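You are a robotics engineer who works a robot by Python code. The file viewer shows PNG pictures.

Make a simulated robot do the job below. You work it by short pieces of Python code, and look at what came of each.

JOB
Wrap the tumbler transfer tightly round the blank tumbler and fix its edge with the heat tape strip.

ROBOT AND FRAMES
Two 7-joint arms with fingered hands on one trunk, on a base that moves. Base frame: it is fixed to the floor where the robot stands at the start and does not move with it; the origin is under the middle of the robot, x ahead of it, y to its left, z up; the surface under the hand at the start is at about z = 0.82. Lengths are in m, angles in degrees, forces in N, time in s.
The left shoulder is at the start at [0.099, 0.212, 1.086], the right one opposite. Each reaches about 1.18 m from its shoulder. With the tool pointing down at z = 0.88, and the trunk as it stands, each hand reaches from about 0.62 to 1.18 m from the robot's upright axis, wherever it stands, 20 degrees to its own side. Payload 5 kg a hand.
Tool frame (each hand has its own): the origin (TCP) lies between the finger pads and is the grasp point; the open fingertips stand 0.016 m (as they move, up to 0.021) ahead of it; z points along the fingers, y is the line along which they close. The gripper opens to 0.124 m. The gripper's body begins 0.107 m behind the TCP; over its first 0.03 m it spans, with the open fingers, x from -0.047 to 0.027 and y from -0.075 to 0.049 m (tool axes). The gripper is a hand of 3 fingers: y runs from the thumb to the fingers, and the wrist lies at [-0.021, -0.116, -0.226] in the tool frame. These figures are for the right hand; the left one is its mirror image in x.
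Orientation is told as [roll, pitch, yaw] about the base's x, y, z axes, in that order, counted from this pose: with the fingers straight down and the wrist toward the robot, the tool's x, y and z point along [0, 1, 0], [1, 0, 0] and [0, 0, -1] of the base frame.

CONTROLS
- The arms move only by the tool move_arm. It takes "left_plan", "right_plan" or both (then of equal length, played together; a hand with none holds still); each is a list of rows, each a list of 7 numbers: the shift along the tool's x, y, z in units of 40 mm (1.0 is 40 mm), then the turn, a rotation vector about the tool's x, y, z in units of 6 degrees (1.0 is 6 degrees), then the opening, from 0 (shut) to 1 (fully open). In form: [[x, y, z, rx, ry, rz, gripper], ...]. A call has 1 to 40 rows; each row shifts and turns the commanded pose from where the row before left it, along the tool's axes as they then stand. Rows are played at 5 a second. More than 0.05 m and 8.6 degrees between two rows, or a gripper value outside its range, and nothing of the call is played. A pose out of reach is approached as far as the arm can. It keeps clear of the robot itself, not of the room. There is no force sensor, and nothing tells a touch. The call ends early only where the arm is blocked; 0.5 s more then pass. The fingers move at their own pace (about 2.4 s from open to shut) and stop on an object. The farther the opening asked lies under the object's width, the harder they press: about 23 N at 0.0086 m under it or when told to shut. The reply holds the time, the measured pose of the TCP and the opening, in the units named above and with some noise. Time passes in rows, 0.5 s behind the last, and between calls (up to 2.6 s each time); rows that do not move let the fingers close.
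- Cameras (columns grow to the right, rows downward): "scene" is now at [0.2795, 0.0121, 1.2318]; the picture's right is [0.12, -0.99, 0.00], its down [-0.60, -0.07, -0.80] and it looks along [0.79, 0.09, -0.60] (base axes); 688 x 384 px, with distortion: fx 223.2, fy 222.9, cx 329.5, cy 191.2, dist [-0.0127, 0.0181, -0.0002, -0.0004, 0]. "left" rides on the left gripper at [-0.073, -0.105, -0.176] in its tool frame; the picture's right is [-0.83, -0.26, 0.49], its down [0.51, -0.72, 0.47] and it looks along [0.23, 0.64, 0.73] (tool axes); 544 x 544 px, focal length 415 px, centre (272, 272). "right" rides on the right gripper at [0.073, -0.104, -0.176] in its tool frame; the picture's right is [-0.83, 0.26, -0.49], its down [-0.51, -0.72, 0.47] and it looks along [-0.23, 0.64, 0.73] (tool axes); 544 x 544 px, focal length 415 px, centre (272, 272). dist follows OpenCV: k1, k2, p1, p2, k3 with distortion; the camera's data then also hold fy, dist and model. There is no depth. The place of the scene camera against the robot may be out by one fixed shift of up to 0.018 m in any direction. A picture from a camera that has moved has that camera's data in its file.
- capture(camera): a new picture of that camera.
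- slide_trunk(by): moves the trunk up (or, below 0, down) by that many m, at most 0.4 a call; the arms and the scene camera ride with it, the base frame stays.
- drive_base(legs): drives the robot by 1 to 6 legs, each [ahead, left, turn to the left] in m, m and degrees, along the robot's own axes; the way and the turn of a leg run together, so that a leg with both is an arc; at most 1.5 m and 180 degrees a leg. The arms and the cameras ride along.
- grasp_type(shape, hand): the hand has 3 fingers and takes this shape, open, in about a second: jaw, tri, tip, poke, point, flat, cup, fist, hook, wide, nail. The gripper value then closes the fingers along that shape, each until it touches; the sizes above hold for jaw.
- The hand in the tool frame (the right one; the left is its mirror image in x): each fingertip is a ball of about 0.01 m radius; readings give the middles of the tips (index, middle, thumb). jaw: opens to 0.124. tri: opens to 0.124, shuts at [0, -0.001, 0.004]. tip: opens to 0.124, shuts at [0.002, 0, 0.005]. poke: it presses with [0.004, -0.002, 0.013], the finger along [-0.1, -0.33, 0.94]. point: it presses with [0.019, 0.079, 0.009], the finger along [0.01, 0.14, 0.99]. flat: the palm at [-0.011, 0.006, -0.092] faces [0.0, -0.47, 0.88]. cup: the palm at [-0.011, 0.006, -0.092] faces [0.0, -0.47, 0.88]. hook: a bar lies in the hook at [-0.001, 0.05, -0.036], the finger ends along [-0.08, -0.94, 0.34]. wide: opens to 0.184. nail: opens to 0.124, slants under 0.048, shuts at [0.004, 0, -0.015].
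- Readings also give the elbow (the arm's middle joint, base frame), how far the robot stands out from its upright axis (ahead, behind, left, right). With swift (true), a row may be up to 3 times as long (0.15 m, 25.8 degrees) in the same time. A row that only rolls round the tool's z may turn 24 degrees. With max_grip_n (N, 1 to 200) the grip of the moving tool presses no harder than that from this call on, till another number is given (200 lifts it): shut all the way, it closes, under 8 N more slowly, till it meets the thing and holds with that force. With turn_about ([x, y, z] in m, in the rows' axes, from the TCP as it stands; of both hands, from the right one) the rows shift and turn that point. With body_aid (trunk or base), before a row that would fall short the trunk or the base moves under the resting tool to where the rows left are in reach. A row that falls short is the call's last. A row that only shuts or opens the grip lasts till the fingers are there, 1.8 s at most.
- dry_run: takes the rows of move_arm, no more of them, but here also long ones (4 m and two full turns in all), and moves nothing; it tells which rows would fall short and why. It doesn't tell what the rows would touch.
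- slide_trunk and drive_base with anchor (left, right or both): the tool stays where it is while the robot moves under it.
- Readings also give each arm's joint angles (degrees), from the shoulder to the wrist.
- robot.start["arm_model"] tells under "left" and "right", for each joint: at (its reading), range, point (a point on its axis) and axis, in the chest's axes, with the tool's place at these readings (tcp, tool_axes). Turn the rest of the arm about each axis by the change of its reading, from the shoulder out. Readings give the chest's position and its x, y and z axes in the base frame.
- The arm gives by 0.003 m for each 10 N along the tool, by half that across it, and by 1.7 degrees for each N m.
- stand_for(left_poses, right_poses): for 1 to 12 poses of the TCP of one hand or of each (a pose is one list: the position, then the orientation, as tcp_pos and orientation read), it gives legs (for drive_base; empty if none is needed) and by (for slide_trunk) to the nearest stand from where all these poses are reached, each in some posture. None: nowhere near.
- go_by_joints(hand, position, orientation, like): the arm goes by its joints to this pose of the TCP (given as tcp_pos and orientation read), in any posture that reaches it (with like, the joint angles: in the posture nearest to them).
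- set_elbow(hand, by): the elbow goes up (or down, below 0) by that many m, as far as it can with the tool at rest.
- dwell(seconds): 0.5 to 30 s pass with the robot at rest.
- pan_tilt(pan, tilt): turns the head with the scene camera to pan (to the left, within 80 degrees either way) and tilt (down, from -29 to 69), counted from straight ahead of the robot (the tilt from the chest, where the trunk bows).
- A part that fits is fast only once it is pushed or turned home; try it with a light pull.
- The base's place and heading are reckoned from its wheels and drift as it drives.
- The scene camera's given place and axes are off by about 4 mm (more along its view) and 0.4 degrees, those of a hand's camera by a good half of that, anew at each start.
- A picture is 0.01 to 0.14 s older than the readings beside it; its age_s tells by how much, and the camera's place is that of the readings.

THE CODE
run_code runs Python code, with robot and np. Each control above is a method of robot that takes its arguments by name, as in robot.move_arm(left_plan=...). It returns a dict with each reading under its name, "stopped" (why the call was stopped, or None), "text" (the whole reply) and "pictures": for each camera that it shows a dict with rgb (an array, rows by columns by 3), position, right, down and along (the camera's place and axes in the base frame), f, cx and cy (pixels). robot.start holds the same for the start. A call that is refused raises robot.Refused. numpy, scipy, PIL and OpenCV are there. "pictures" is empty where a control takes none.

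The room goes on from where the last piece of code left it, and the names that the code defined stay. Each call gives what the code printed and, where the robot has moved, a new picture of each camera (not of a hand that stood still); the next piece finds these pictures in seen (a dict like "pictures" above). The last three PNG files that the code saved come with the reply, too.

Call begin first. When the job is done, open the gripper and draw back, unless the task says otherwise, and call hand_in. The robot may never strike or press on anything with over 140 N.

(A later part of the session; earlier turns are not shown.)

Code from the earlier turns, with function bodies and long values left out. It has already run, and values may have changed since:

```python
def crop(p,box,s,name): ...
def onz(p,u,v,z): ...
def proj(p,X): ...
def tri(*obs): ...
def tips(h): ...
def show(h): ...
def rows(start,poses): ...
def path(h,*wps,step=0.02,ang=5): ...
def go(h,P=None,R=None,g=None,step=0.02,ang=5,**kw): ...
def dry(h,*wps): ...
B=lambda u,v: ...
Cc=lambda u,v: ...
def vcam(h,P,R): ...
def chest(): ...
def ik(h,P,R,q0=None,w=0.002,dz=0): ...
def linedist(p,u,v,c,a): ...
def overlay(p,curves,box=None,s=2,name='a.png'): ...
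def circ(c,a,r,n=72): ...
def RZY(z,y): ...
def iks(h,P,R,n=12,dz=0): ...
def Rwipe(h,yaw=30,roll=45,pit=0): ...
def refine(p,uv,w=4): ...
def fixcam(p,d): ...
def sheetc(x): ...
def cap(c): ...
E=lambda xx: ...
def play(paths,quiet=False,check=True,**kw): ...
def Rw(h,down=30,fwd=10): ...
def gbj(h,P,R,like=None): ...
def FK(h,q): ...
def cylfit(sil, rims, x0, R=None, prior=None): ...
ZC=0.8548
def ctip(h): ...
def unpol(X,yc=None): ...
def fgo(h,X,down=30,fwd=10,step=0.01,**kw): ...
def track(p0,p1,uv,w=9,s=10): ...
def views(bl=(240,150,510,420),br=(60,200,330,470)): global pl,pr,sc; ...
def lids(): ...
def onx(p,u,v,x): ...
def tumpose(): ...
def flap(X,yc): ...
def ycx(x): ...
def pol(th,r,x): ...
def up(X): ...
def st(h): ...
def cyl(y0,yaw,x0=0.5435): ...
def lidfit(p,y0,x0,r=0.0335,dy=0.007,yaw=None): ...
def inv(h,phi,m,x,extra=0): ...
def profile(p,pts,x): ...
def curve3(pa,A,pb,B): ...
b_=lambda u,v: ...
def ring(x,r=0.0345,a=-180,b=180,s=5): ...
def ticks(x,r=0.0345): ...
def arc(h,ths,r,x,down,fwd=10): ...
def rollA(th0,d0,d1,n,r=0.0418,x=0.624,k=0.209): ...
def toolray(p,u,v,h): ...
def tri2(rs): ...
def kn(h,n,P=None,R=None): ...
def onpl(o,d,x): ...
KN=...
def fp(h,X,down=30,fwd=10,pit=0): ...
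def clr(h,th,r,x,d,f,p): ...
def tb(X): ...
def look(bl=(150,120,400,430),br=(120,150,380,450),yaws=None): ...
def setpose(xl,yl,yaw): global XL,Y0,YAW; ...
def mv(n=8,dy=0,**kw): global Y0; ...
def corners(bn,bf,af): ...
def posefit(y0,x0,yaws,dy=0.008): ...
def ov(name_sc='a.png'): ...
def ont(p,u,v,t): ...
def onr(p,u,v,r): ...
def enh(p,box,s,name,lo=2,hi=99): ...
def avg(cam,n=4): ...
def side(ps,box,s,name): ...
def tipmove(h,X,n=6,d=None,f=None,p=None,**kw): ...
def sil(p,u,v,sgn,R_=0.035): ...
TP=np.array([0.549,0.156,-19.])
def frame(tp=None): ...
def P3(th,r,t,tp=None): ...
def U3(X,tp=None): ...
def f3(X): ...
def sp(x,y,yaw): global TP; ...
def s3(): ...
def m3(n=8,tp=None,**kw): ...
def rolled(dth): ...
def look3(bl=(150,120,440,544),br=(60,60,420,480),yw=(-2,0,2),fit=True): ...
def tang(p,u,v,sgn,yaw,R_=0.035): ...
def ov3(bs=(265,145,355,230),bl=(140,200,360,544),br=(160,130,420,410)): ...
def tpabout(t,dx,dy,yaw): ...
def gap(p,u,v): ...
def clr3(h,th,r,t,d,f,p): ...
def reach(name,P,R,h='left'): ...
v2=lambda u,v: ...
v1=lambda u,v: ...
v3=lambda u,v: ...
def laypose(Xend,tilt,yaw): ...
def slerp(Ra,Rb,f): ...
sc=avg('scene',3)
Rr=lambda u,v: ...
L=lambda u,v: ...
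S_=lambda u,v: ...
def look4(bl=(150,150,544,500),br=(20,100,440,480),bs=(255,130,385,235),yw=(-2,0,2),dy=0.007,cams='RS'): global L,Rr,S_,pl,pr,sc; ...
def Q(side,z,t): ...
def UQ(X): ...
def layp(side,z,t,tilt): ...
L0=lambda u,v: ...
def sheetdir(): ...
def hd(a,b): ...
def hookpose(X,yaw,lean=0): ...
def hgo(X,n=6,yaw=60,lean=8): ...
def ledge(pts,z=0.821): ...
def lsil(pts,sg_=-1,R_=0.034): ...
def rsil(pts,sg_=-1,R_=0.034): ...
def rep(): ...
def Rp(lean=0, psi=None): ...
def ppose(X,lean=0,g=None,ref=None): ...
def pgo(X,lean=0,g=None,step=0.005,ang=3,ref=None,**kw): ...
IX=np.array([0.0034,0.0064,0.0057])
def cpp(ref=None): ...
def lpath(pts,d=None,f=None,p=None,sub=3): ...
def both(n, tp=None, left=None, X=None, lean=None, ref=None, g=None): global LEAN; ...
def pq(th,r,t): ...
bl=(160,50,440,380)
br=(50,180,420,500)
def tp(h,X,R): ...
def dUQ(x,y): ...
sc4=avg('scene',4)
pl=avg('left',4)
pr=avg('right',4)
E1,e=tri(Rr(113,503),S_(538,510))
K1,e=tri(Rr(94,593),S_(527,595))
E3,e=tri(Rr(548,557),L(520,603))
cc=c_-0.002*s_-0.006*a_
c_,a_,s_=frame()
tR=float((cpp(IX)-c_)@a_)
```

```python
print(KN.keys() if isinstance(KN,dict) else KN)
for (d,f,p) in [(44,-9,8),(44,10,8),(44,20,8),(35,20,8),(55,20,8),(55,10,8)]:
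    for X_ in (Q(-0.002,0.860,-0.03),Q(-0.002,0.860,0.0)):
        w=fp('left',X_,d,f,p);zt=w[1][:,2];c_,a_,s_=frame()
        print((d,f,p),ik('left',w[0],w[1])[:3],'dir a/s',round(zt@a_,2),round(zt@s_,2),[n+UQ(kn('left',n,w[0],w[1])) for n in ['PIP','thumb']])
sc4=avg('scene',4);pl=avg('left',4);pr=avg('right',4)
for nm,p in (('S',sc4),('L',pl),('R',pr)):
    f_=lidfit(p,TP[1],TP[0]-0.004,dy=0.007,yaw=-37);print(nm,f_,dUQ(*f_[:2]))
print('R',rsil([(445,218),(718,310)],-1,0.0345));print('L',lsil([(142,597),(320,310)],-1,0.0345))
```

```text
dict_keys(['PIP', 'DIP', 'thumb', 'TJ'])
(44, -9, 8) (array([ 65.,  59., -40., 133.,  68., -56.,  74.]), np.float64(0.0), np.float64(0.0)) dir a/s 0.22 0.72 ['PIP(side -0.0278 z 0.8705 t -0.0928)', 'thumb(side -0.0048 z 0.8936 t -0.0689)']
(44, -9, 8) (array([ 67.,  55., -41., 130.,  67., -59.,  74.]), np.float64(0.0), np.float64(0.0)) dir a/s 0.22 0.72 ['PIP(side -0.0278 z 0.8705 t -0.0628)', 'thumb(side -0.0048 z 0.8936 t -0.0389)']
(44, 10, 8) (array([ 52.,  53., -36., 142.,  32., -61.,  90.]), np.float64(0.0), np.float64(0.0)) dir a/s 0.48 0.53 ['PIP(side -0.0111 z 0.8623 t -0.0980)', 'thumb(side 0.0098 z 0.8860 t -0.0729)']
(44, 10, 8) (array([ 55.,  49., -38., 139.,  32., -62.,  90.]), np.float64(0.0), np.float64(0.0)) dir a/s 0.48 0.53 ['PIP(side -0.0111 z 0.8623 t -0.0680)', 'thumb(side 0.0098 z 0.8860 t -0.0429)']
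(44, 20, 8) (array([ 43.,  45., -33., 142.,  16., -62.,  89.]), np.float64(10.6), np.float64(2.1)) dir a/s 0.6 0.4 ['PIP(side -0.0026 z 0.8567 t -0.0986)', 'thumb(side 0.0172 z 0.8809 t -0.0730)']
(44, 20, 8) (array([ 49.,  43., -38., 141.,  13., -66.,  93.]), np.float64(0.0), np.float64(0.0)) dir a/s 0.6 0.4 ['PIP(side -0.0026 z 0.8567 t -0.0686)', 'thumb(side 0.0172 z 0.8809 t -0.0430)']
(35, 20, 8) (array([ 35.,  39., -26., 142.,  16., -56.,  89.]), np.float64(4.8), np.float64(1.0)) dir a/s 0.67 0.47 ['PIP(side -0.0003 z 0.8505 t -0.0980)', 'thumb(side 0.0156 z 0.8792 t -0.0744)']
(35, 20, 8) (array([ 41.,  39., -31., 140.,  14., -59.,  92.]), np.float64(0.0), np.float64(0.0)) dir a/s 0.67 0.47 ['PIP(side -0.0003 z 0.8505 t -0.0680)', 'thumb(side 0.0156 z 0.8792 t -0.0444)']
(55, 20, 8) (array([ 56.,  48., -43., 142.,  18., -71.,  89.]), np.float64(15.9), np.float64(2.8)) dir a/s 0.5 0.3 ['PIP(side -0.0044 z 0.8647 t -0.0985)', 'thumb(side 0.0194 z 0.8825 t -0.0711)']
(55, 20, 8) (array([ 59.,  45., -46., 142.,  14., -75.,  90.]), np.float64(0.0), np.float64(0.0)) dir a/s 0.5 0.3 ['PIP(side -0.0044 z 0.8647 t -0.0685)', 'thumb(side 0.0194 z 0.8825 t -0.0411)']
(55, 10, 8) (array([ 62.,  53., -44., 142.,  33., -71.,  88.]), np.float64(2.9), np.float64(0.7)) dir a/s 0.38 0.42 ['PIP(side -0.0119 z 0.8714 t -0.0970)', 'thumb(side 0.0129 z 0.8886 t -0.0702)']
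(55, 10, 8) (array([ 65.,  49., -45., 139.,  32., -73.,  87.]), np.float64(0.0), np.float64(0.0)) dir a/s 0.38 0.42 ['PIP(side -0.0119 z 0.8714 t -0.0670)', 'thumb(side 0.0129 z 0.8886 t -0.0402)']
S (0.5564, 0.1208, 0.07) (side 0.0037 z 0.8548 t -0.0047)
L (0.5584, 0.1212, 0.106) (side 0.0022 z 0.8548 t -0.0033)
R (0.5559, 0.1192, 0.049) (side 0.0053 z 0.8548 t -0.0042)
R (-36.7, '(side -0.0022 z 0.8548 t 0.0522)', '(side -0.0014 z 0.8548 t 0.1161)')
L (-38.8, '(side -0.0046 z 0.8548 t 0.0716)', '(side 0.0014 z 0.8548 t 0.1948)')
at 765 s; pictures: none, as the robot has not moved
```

```python
c_,a_,s_=frame();cc=c_+0.003*s_-0.004*a_;sp(cc[0],cc[1],-37.5)
print(f3(ctip('left')),[f3(x) for x in tips('right')])
lpath([P3(-6,0.060,0.066)],sub=3)
lpath([Q(-0.004,0.917,0.02),Q(-0.002,0.915,-0.024)],f=0,sub=3)
lpath([Q(0.002,0.860,-0.022)],sub=5)
look4((130,50,440,420),br,cams='')
print(UQ(tips('left')[0]),[f3(x) for x in tips('right')])
```

```text
(-7.7, 0.0409, 0.0669) ['(13.7, 0.0454, 0.0980)', '(1.9, 0.1190, 0.1126)', '(29.3, 0.0540, 0.1012)']
left cmd (21.0, 0.0056, -0.0220) meas (-21.9, 0.0031, -0.0217) [60.6, 56.9, -40.0, 137.8, 49.2, -57.4, 84.7]
right cmd (-67.6, 0.0703, 0.0994) meas (16.0, 0.0454, 0.0967) [101.1, 32.7, -60.3, 105.5, 63.2, -90.9, 22.5]
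(side -0.0011 z 0.8576 t -0.0217) ['(16.0, 0.0454, 0.0967)', '(1.7, 0.1203, 0.1118)', '(30.7, 0.0552, 0.0998)']
at 769 s; pictures: scene, left, a.png, b.png, c.png
```

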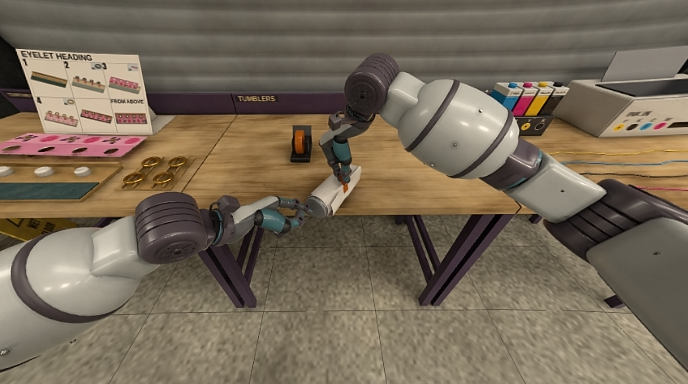

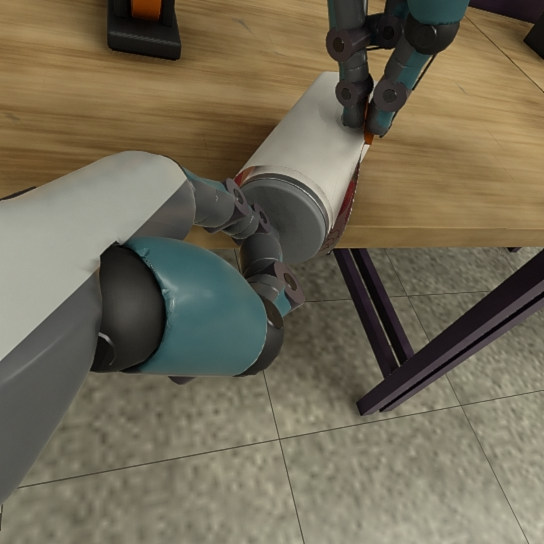

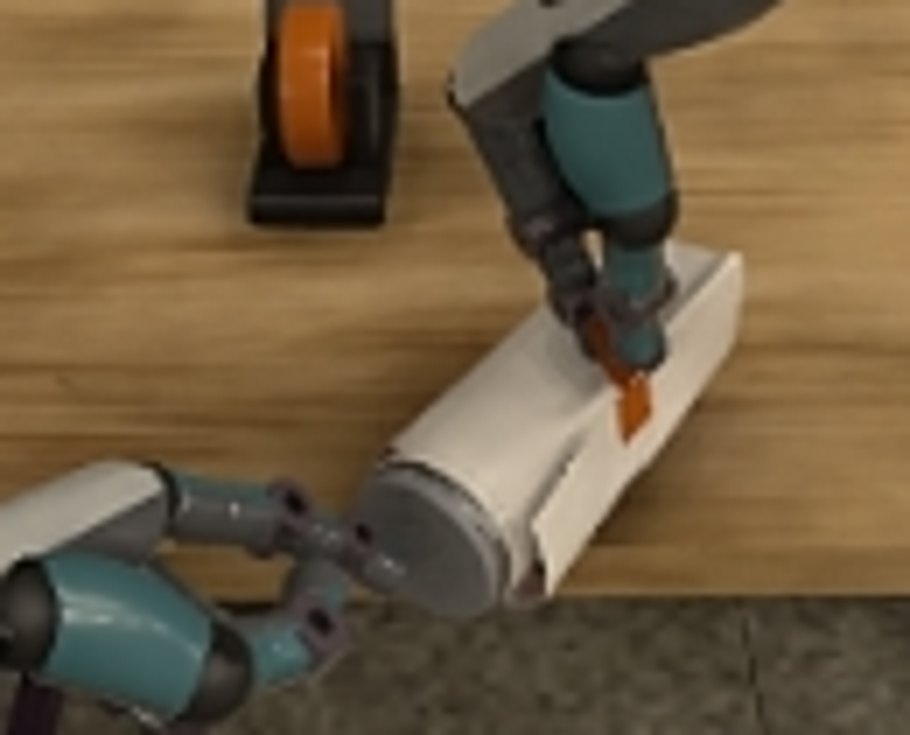

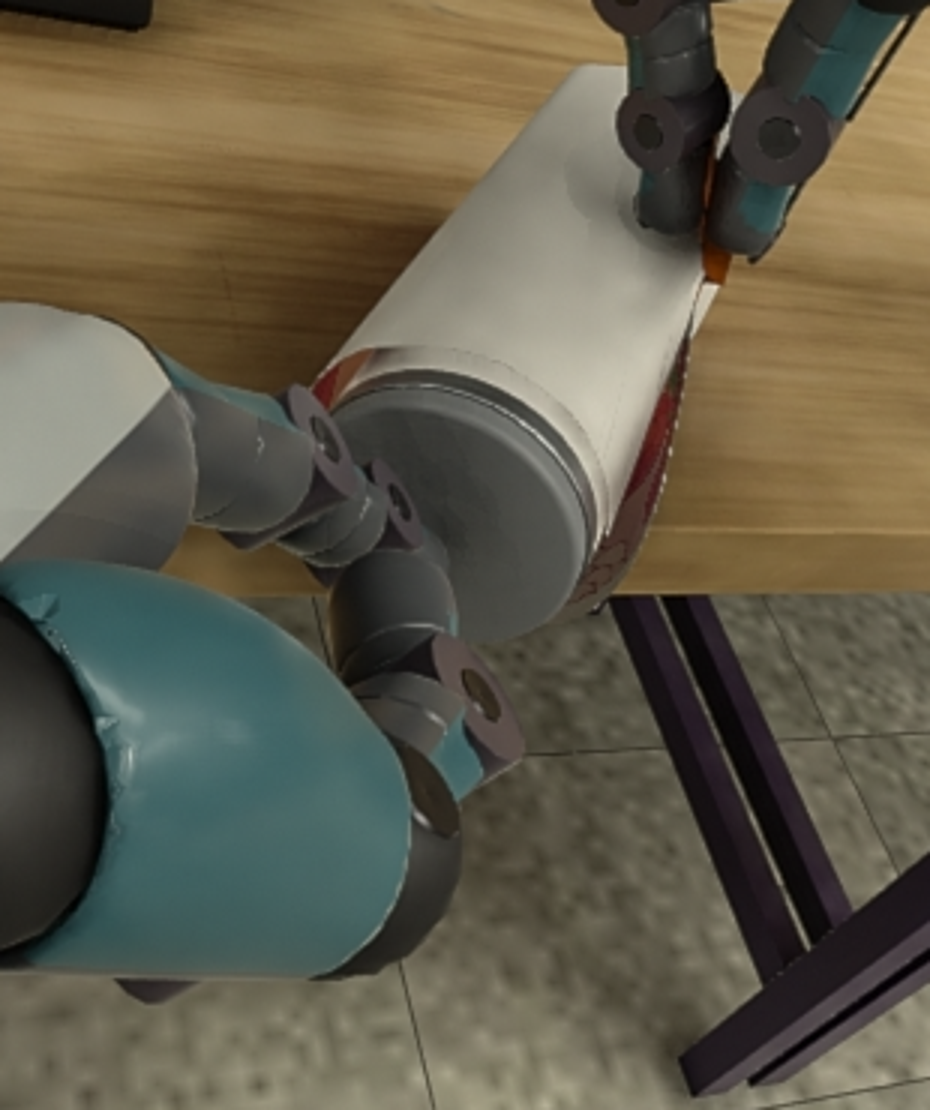

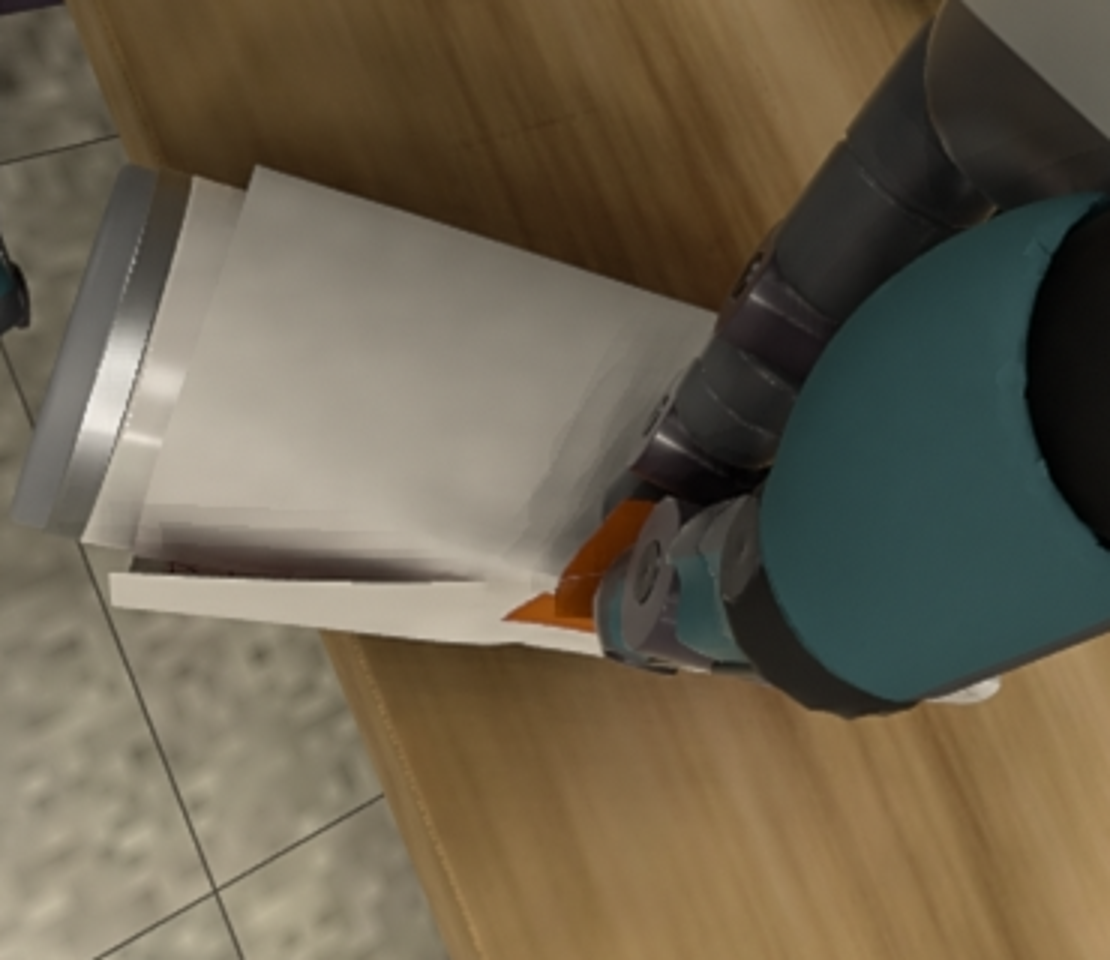

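```python
lpath([Q(0.0025,0.857,-0.011)],sub=2);lpath([Q(0.0025,0.857,0.003)],sub=8)
look4((130,50,440,420),br,cams='')
print(UQ(tips('left')[0]),[f3(x) for x in tips('right')])
```

```text
left cmd (48.7, 0.0033, 0.0030) meas (-72.6, 0.0021, 0.0049) [62.6, 53.2, -41.2, 135.1, 48.3, -59.3, 84.2]
right cmd (-67.6, 0.0703, 0.0994) meas (14.5, 0.0441, 0.0980) [101.1, 32.7, -60.3, 105.4, 63.0, -90.9, 22.4]
(side -0.0020 z 0.8554 t 0.0049) ['(14.5, 0.0441, 0.0980)', '(1.1, 0.1194, 0.1129)', '(29.9, 0.0537, 0.1011)']
at 772 s; pictures: scene, left, a.png, b.png, c.png
```

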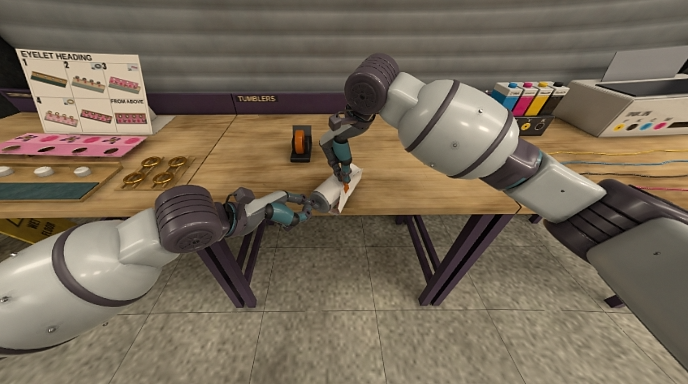

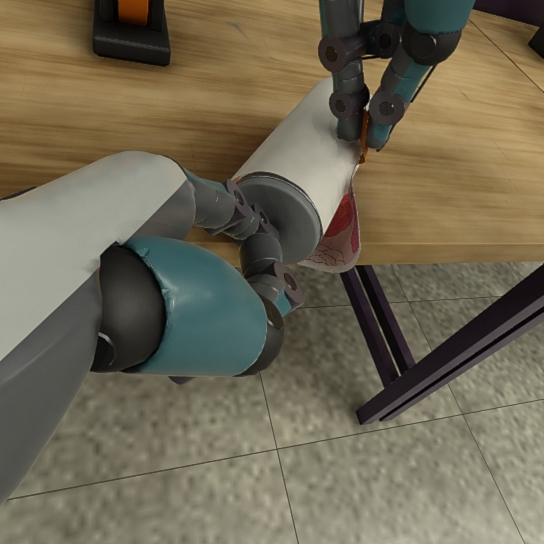

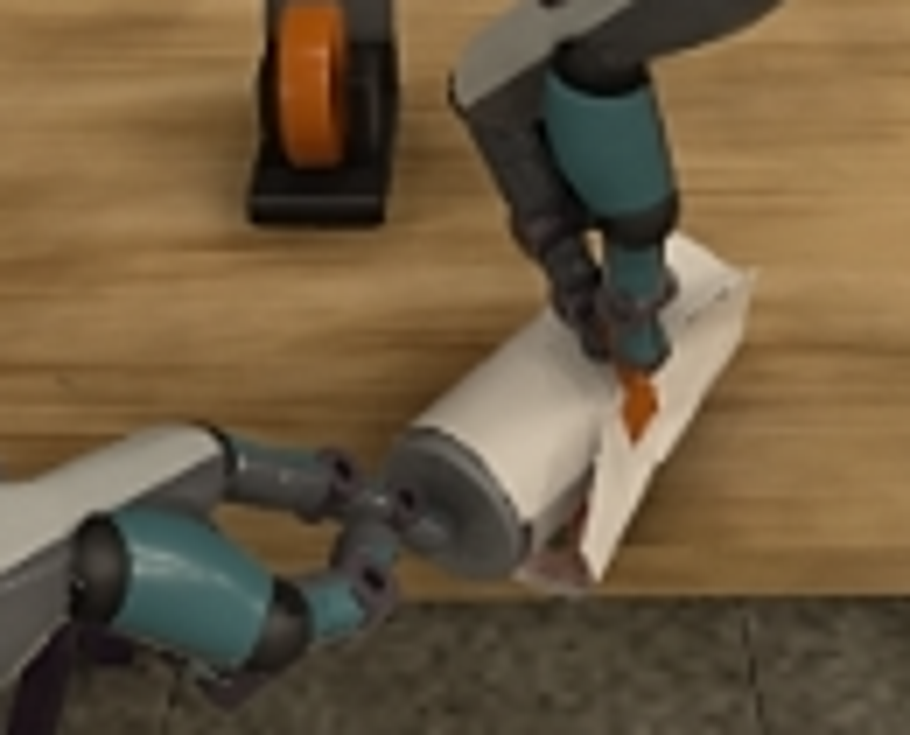

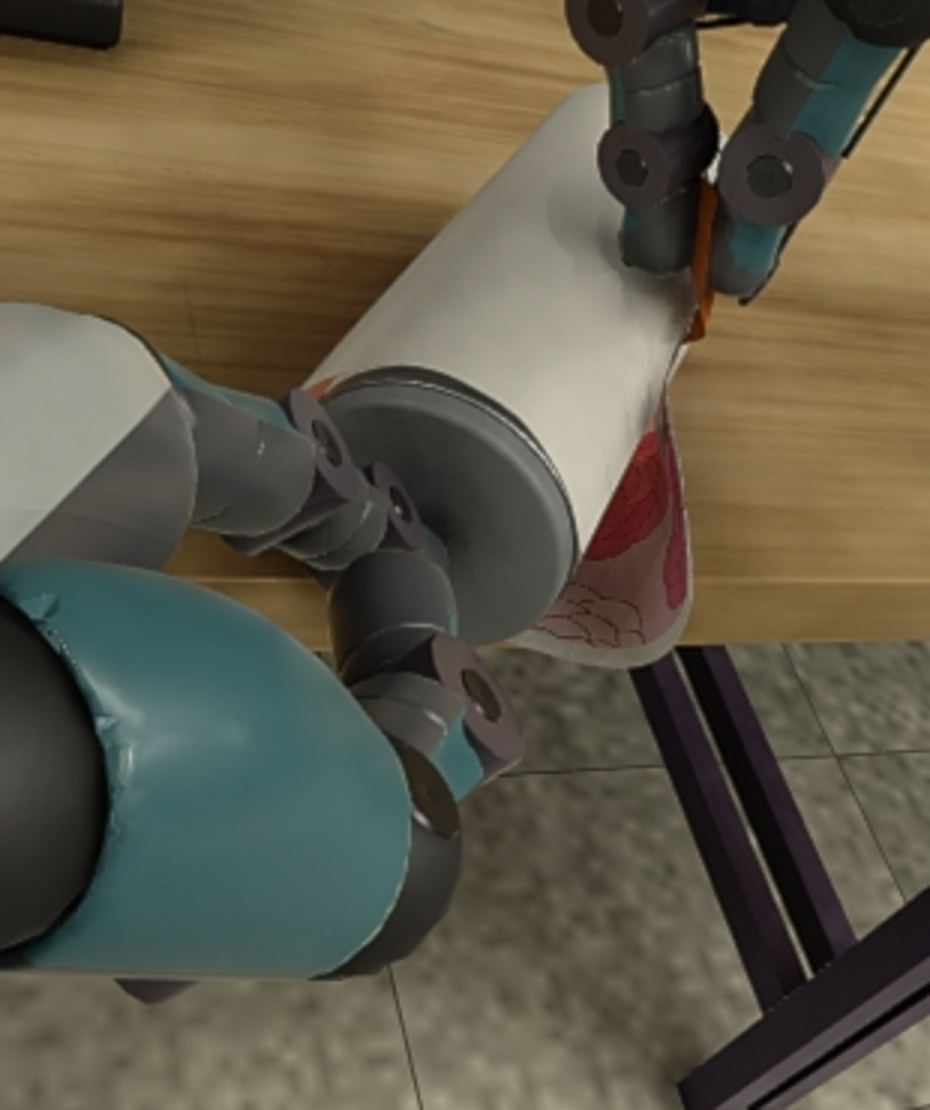

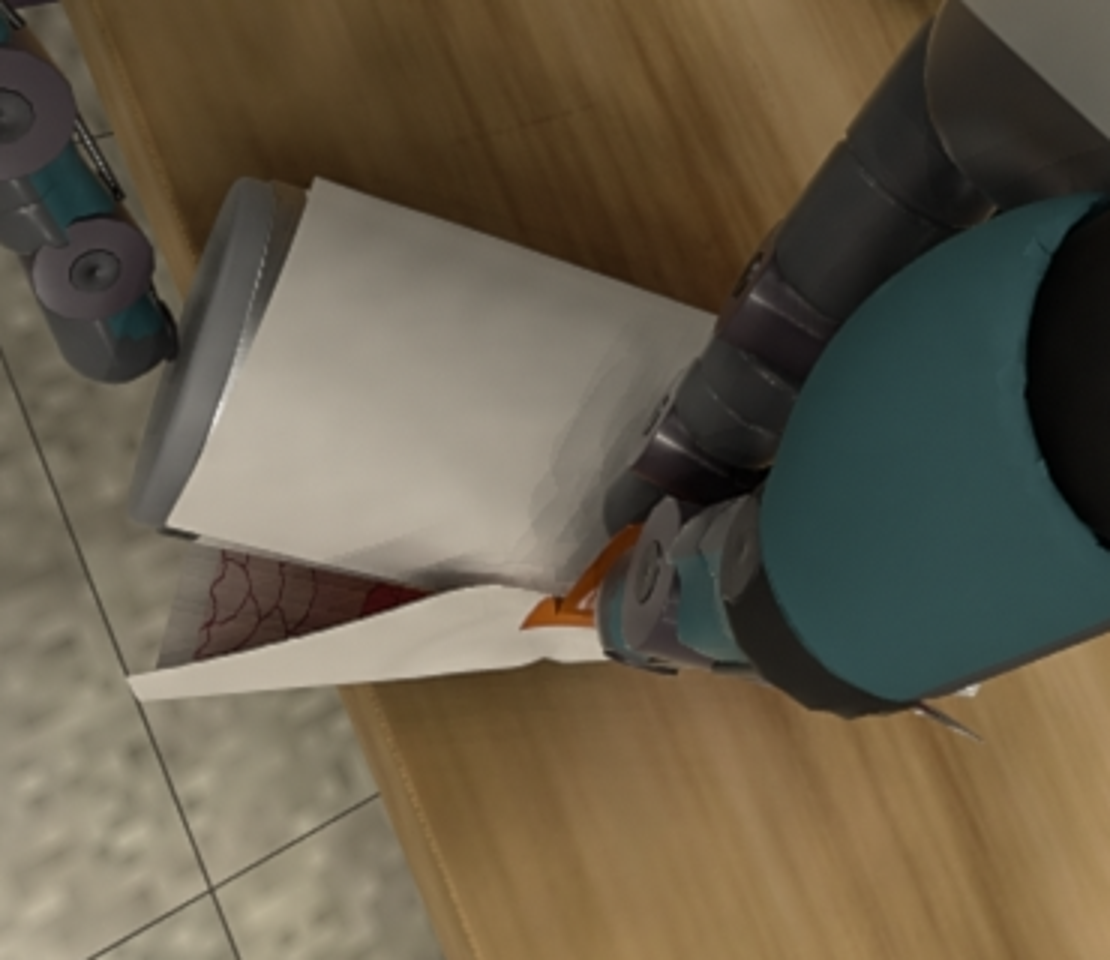

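```python
lpath([Q(0.0,0.860,-0.015),Q(-0.004,0.925,-0.015)],sub=4)
c_,a_,s_=frame();cc=c_+0.0145*a_;sp(cc[0],cc[1],-37.5)
pl=avg('left',1);print('cam',UQ(np.array(pl['position'])),'tip',UQ(ctip('left')))
for X_,o_ in [(Q(-0.075,0.95,0.24),(44,-25,8)),(Q(-0.075,0.95,0.24),(44,-35,0)),(Q(-0.075,0.95,0.24),(44,-35,-15)),(Q(-0.075,0.95,0.24),(44,-35,20))]:
    w=fp('left',X_,*o_);cam=w[0]+w[1]@np.array([-0.073,-0.105,-0.176]);ax=w[1]@np.array([[-0.83,-0.26,0.49],[0.51,-0.72,0.47],[0.23,0.64,0.73]]).T
    v=(Q(0.03,0.88,0.165)-cam)@ax
    print(o_,ik('left',w[0],w[1])[:3],'cam',UQ(cam),'px',(272+415*v[:2]/v[2]).round(),round(v[2],3),'wrist',UQ(w[0]+w[1]@np.array([0.021,-0.116,-0.226])))
```

```text
cam (side 0.0213 z 1.1118 t -0.2071) tip (side -0.0040 z 0.9250 t -0.0295)
(44, -25, 8) (array([ 94.,  22., -39.,  78.,  83., -84.,  48.]), np.float64(0.0), np.float64(0.0)) cam (side -0.1425 z 1.1633 t 0.1105) px [329. 408.] 0.316 wrist (side -0.2268 z 1.1292 t 0.0540)
(44, -35, 0) (array([ 95.,  20., -37.,  72.,  85., -87.,  39.]), np.float64(0.0), np.float64(0.0)) cam (side -0.1576 z 1.1611 t 0.1157) px [342. 394.] 0.323 wrist (side -0.2483 z 1.1264 t 0.0708)
(44, -35, -15) (array([ 92.,  24., -39.,  82.,  81., -76.,  33.]), np.float64(0.0), np.float64(0.0)) cam (side -0.1253 z 1.1414 t 0.0736) px [379. 407.] 0.292 wrist (side -0.2211 z 1.1129 t 0.0354)
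(44, -35, 20) (array([ 100.,   13.,  -34.,   55.,   89., -101.,   44.]), np.float64(0.0), np.float64(0.0)) cam (side -0.2033 z 1.1649 t 0.1753) px [298. 366.] 0.358 wrist (side -0.2861 z 1.1255 t 0.1201)
at 774 s; pictures: scene, left
```

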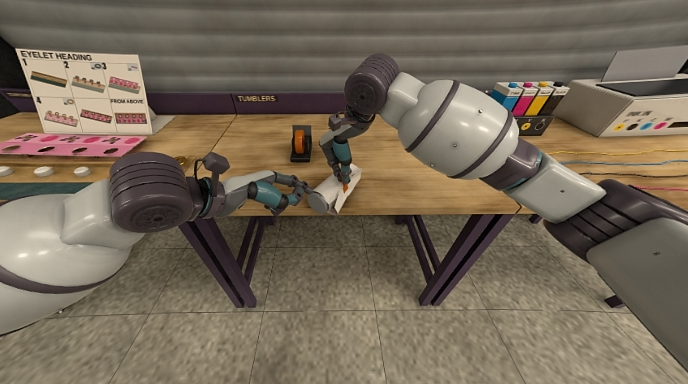

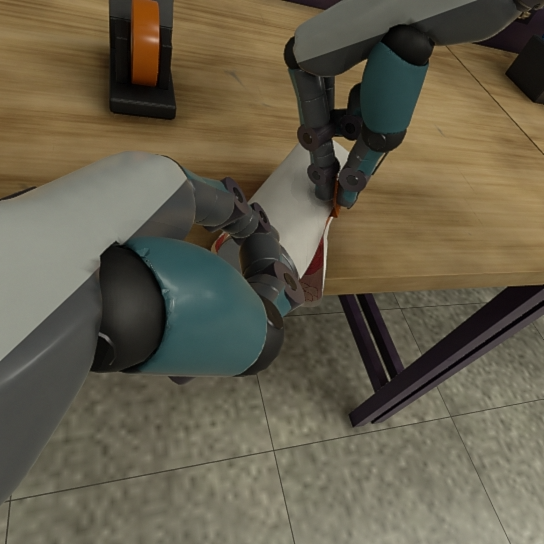

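```python
lpath([Q(-0.06,0.95,-0.02),Q(-0.10,0.96,0.03)],f=-15,p=4,sub=4)
lpath([Q(-0.10,0.96,0.15),Q(-0.08,0.955,0.27)],f=-35,p=8,sub=6)
pl=avg('left',4);print(UQ(np.array(pl['position'])));u_,v_=proj(pl,Q(0.02,0.87,0.12)[None])[0];print(u_,v_)
bx=(int(u_-110),int(v_-110),int(u_+110),min(544,int(v_+110)));print(bx);crop(pl,bx,5,'a.png')
```

```text
(side -0.1831 z 1.1773 t 0.1744)
303.36502842009287 486.2642693913376
(193, 376, 413, 544)
at 782 s; pictures: scene, left, a.png
```

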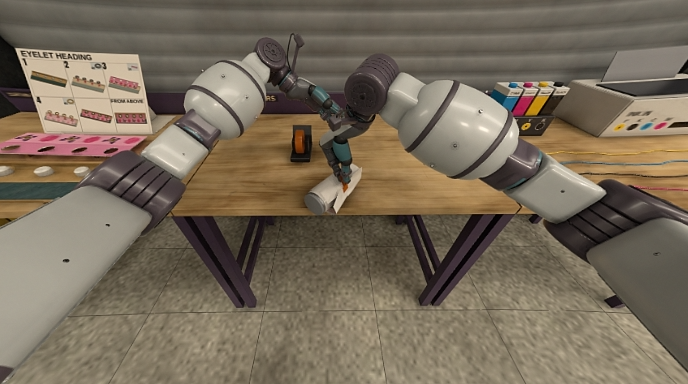

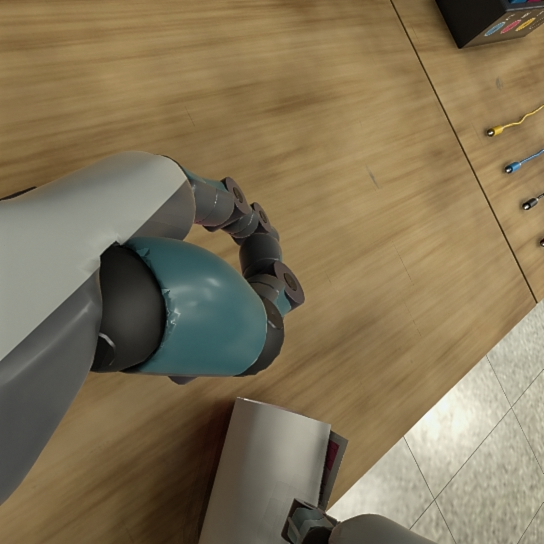

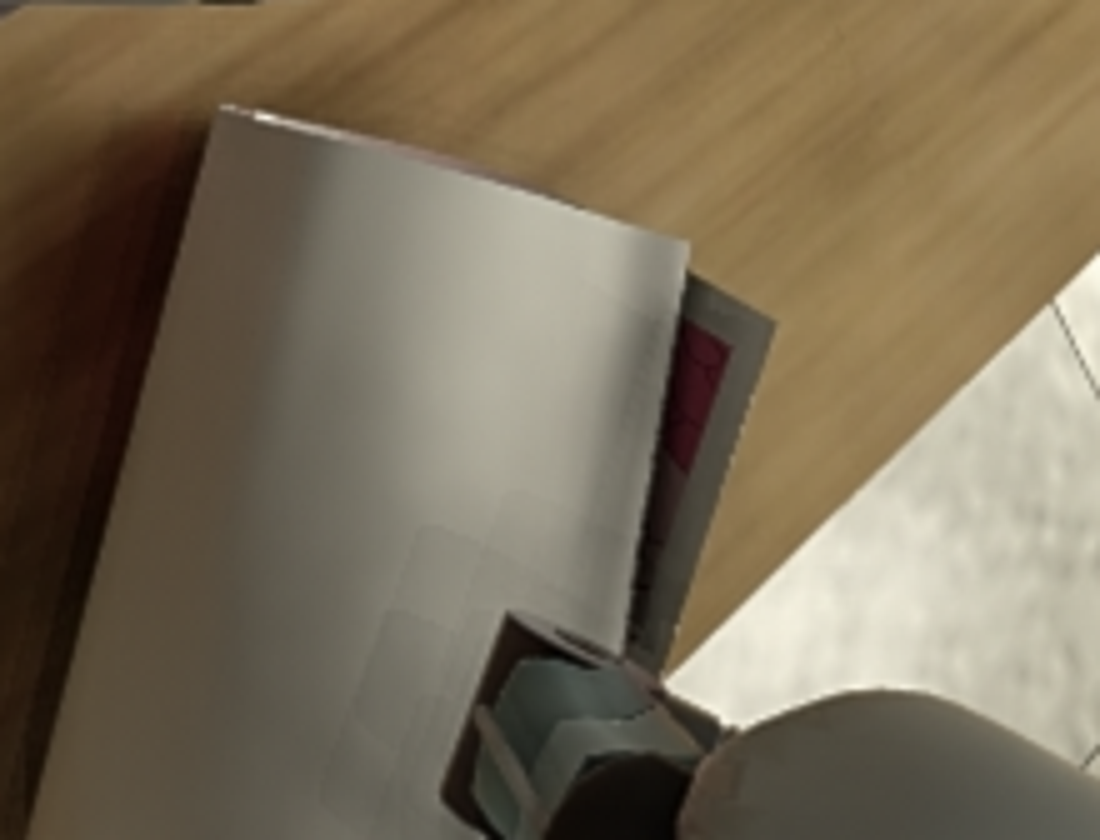

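```python
pl0=pl
for X_,o_ in [(Q(-0.06,0.95,0.29),(50,-45,25)),(Q(-0.05,0.95,0.28),(55,-45,30)),(Q(-0.05,0.95,0.28),(45,-55,30)),(Q(-0.05,0.95,0.28),(40,-45,35))]:
    w=fp('left',X_,*o_);cam=w[0]+w[1]@np.array([-0.073,-0.105,-0.176]);ax=w[1]@np.array([[-0.83,-0.26,0.49],[0.51,-0.72,0.47],[0.23,0.64,0.73]]).T
    v=(Q(0.01,0.865,0.165)-cam)@ax
    print(o_,ik('left',w[0],w[1])[:3],'cam',UQ(cam),'px',(272+415*v[:2]/v[2]).round(),round(v[2],3),'wrist',UQ(w[0]+w[1]@np.array([0.021,-0.116,-0.226])))
```

```text
(50, -45, 25) (array([ 120.,   -2.,  -49.,    9.,   97., -107.,   27.]), np.float64(14.4), np.float64(4.8)) cam (side -0.2125 z 1.1588 t 0.2894) px [241. 375.] 0.376 wrist (side -0.2998 z 1.1223 t 0.2394)
(55, -45, 30) (array([ 120.,   -2.,  -51.,    9.,   98., -110.,   31.]), np.float64(20.2), np.float64(6.6)) cam (side -0.2002 z 1.1584 t 0.3098) px [235. 346.] 0.38 wrist (side -0.2898 z 1.1285 t 0.2595)
(45, -55, 30) (array([ 116.,   -0.,  -47.,    9.,  106., -111.,   32.]), np.float64(30.4), np.float64(9.8)) cam (side -0.2461 z 1.1162 t 0.3079) px [209. 344.] 0.376 wrist (side -0.3261 z 1.0644 t 0.2592)
(40, -45, 35) (array([ 116.,   -0.,  -43.,    9.,  103., -109.,   34.]), np.float64(10.5), np.float64(3.4)) cam (side -0.2451 z 1.1195 t 0.2729) px [195. 359.] 0.361 wrist (side -0.3176 z 1.0674 t 0.2138)
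at 782 s; pictures: none, as the robot has not moved
```

```python
sc4=avg('scene',4);pr=avg('right',4)
crop(sc4,(298,155,373,222),14,'a.png');crop(pr,(70,220,400,440),3.3,'b.png')
for nm,uv in [('ridge',(330.6,424.4)),('Bc',(348.2,440.4)),('valley',(318,421))]:
    print(nm,[UQ(onz(pl,*uv,z)) for z in (0.87,0.885,0.90)])
print('left sil',[UQ(np.r_[tang(pl,*uv,-1,TP[2],0.0345),ZC]) for uv in [(237,398),(199,543)]])
```

```text
ridge ['(side 0.0422 z 0.8700 t 0.1685)', '(side 0.0312 z 0.8850 t 0.1688)', '(side 0.0202 z 0.9000 t 0.1691)']
Bc ['(side 0.0620 z 0.8700 t 0.1572)', '(side 0.0500 z 0.8850 t 0.1580)', '(side 0.0380 z 0.9000 t 0.1588)']
valley ['(side 0.0290 z 0.8700 t 0.1700)', '(side 0.0187 z 0.8850 t 0.1702)', '(side 0.0083 z 0.9000 t 0.1705)']
left sil ['(side -0.0032 z 0.8548 t 0.1802)', '(side -0.0176 z 0.8548 t 0.0741)']
at 782 s; pictures: a.png, b.png
```

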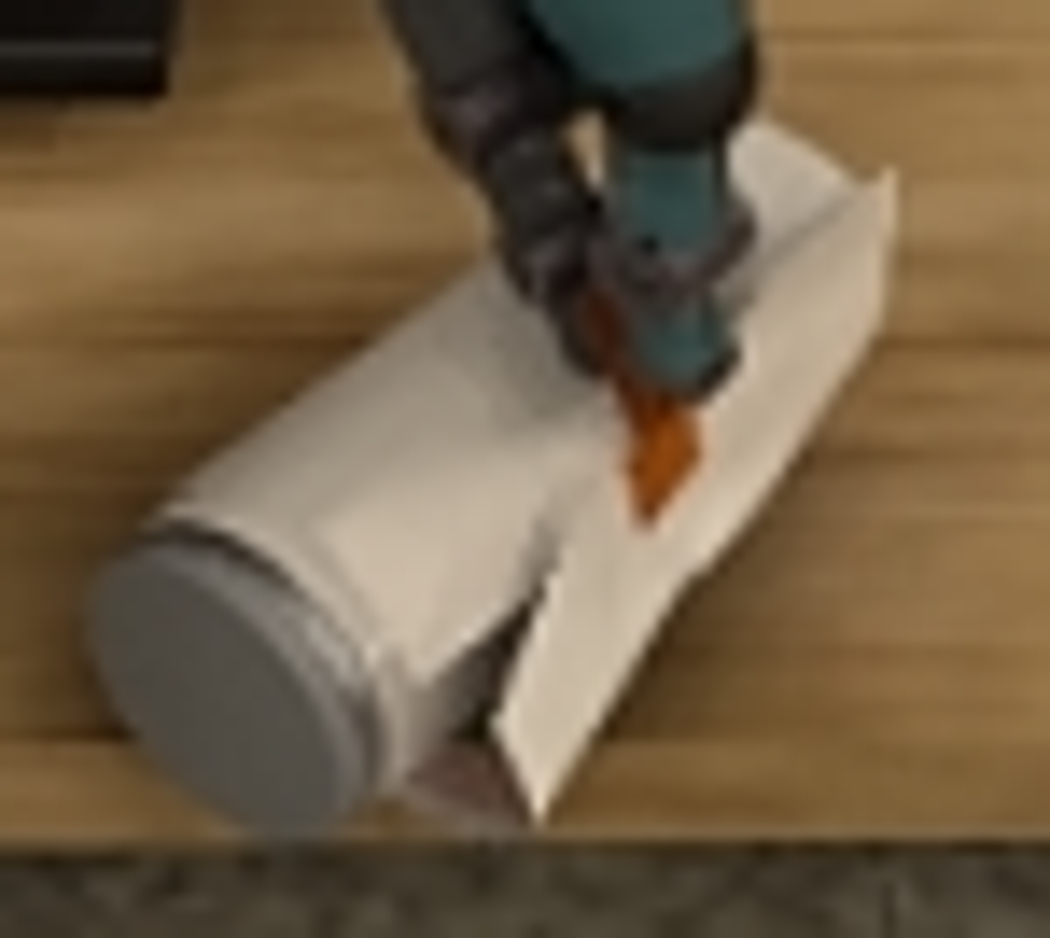

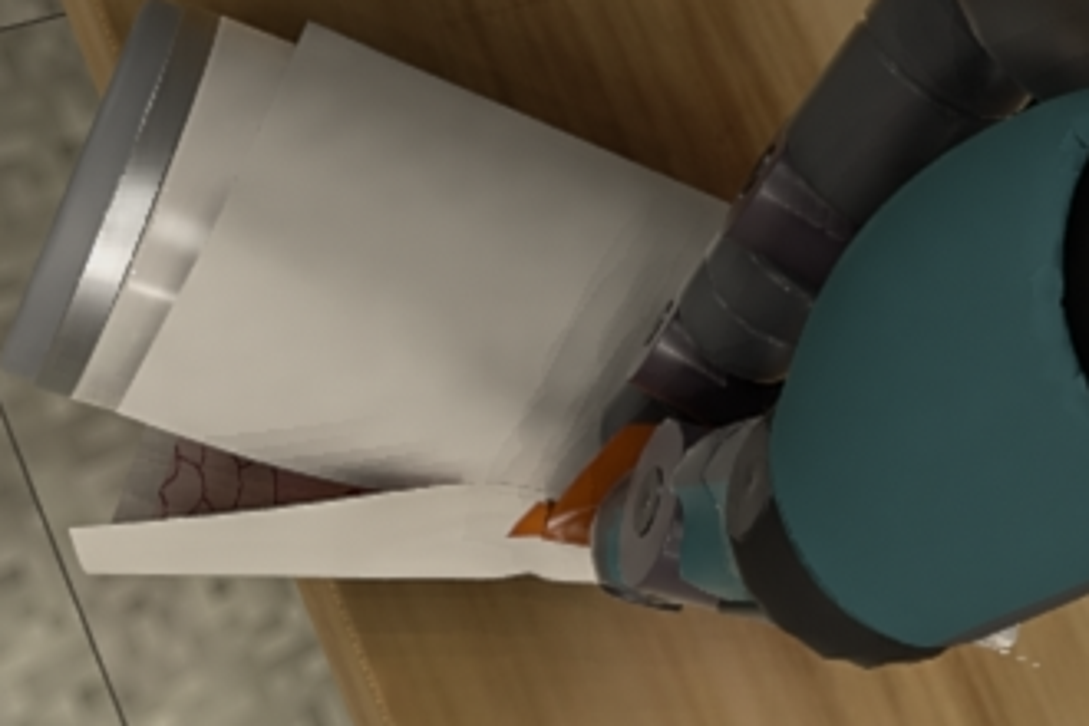

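```python
c_,a_,s_=frame();x0=cpp(IX);tR=float((x0-c_)@a_);sR=float((x0-c_)@s_);print(sR,x0[2]-ZC,tR)
both(2,X=(sR+0.001,x0[2]+0.004,tR),ref=IX)
lpath([Q(-0.10,0.96,0.15),Q(-0.10,0.96,0.03)],f=-15,p=4,sub=4)
lpath([Q(-0.07,0.95,-0.03),Q(-0.025,0.925,-0.045)],f=-3,p=8,sub=3)
look4((130,50,440,420),br,cams='')
print(UQ(tips('left')[0]),[f3(x) for x in tips('right')])
for nm,p in (('S',sc),('L',pl)):
    f_=lidfit(p,0.127,0.557,dy=0.009,yaw=-43);print(nm,f_,dUQ(*f_[:2]))
```

```text
0.006932562700561164 0.03849999999999998 0.08367083661959024
left cmd (-19.6, 0.0745, -0.0450) meas (-19.6, 0.0741, -0.0425) [68.0, 60.9, -36.2, 137.1, 64.7, -60.0, 81.1]
right cmd (-64.2, 0.0710, 0.0868) meas (16.4, 0.0460, 0.0815) [101.2, 32.7, -60.1, 105.7, 62.9, -91.5, 23.7]
(side -0.0249 z 0.9246 t -0.0425) ['(16.4, 0.0460, 0.0815)', '(2.3, 0.1188, 0.0983)', '(31.1, 0.0566, 0.0840)']
S (0.562, 0.1284, 0.036) (side -0.0087 z 0.8548 t -0.0154)
L (0.562, 0.12, 0.105) (side -0.0021 z 0.8548 t -0.0103)
at 788 s; pictures: scene, right, left, a.png, b.png, c.png
```

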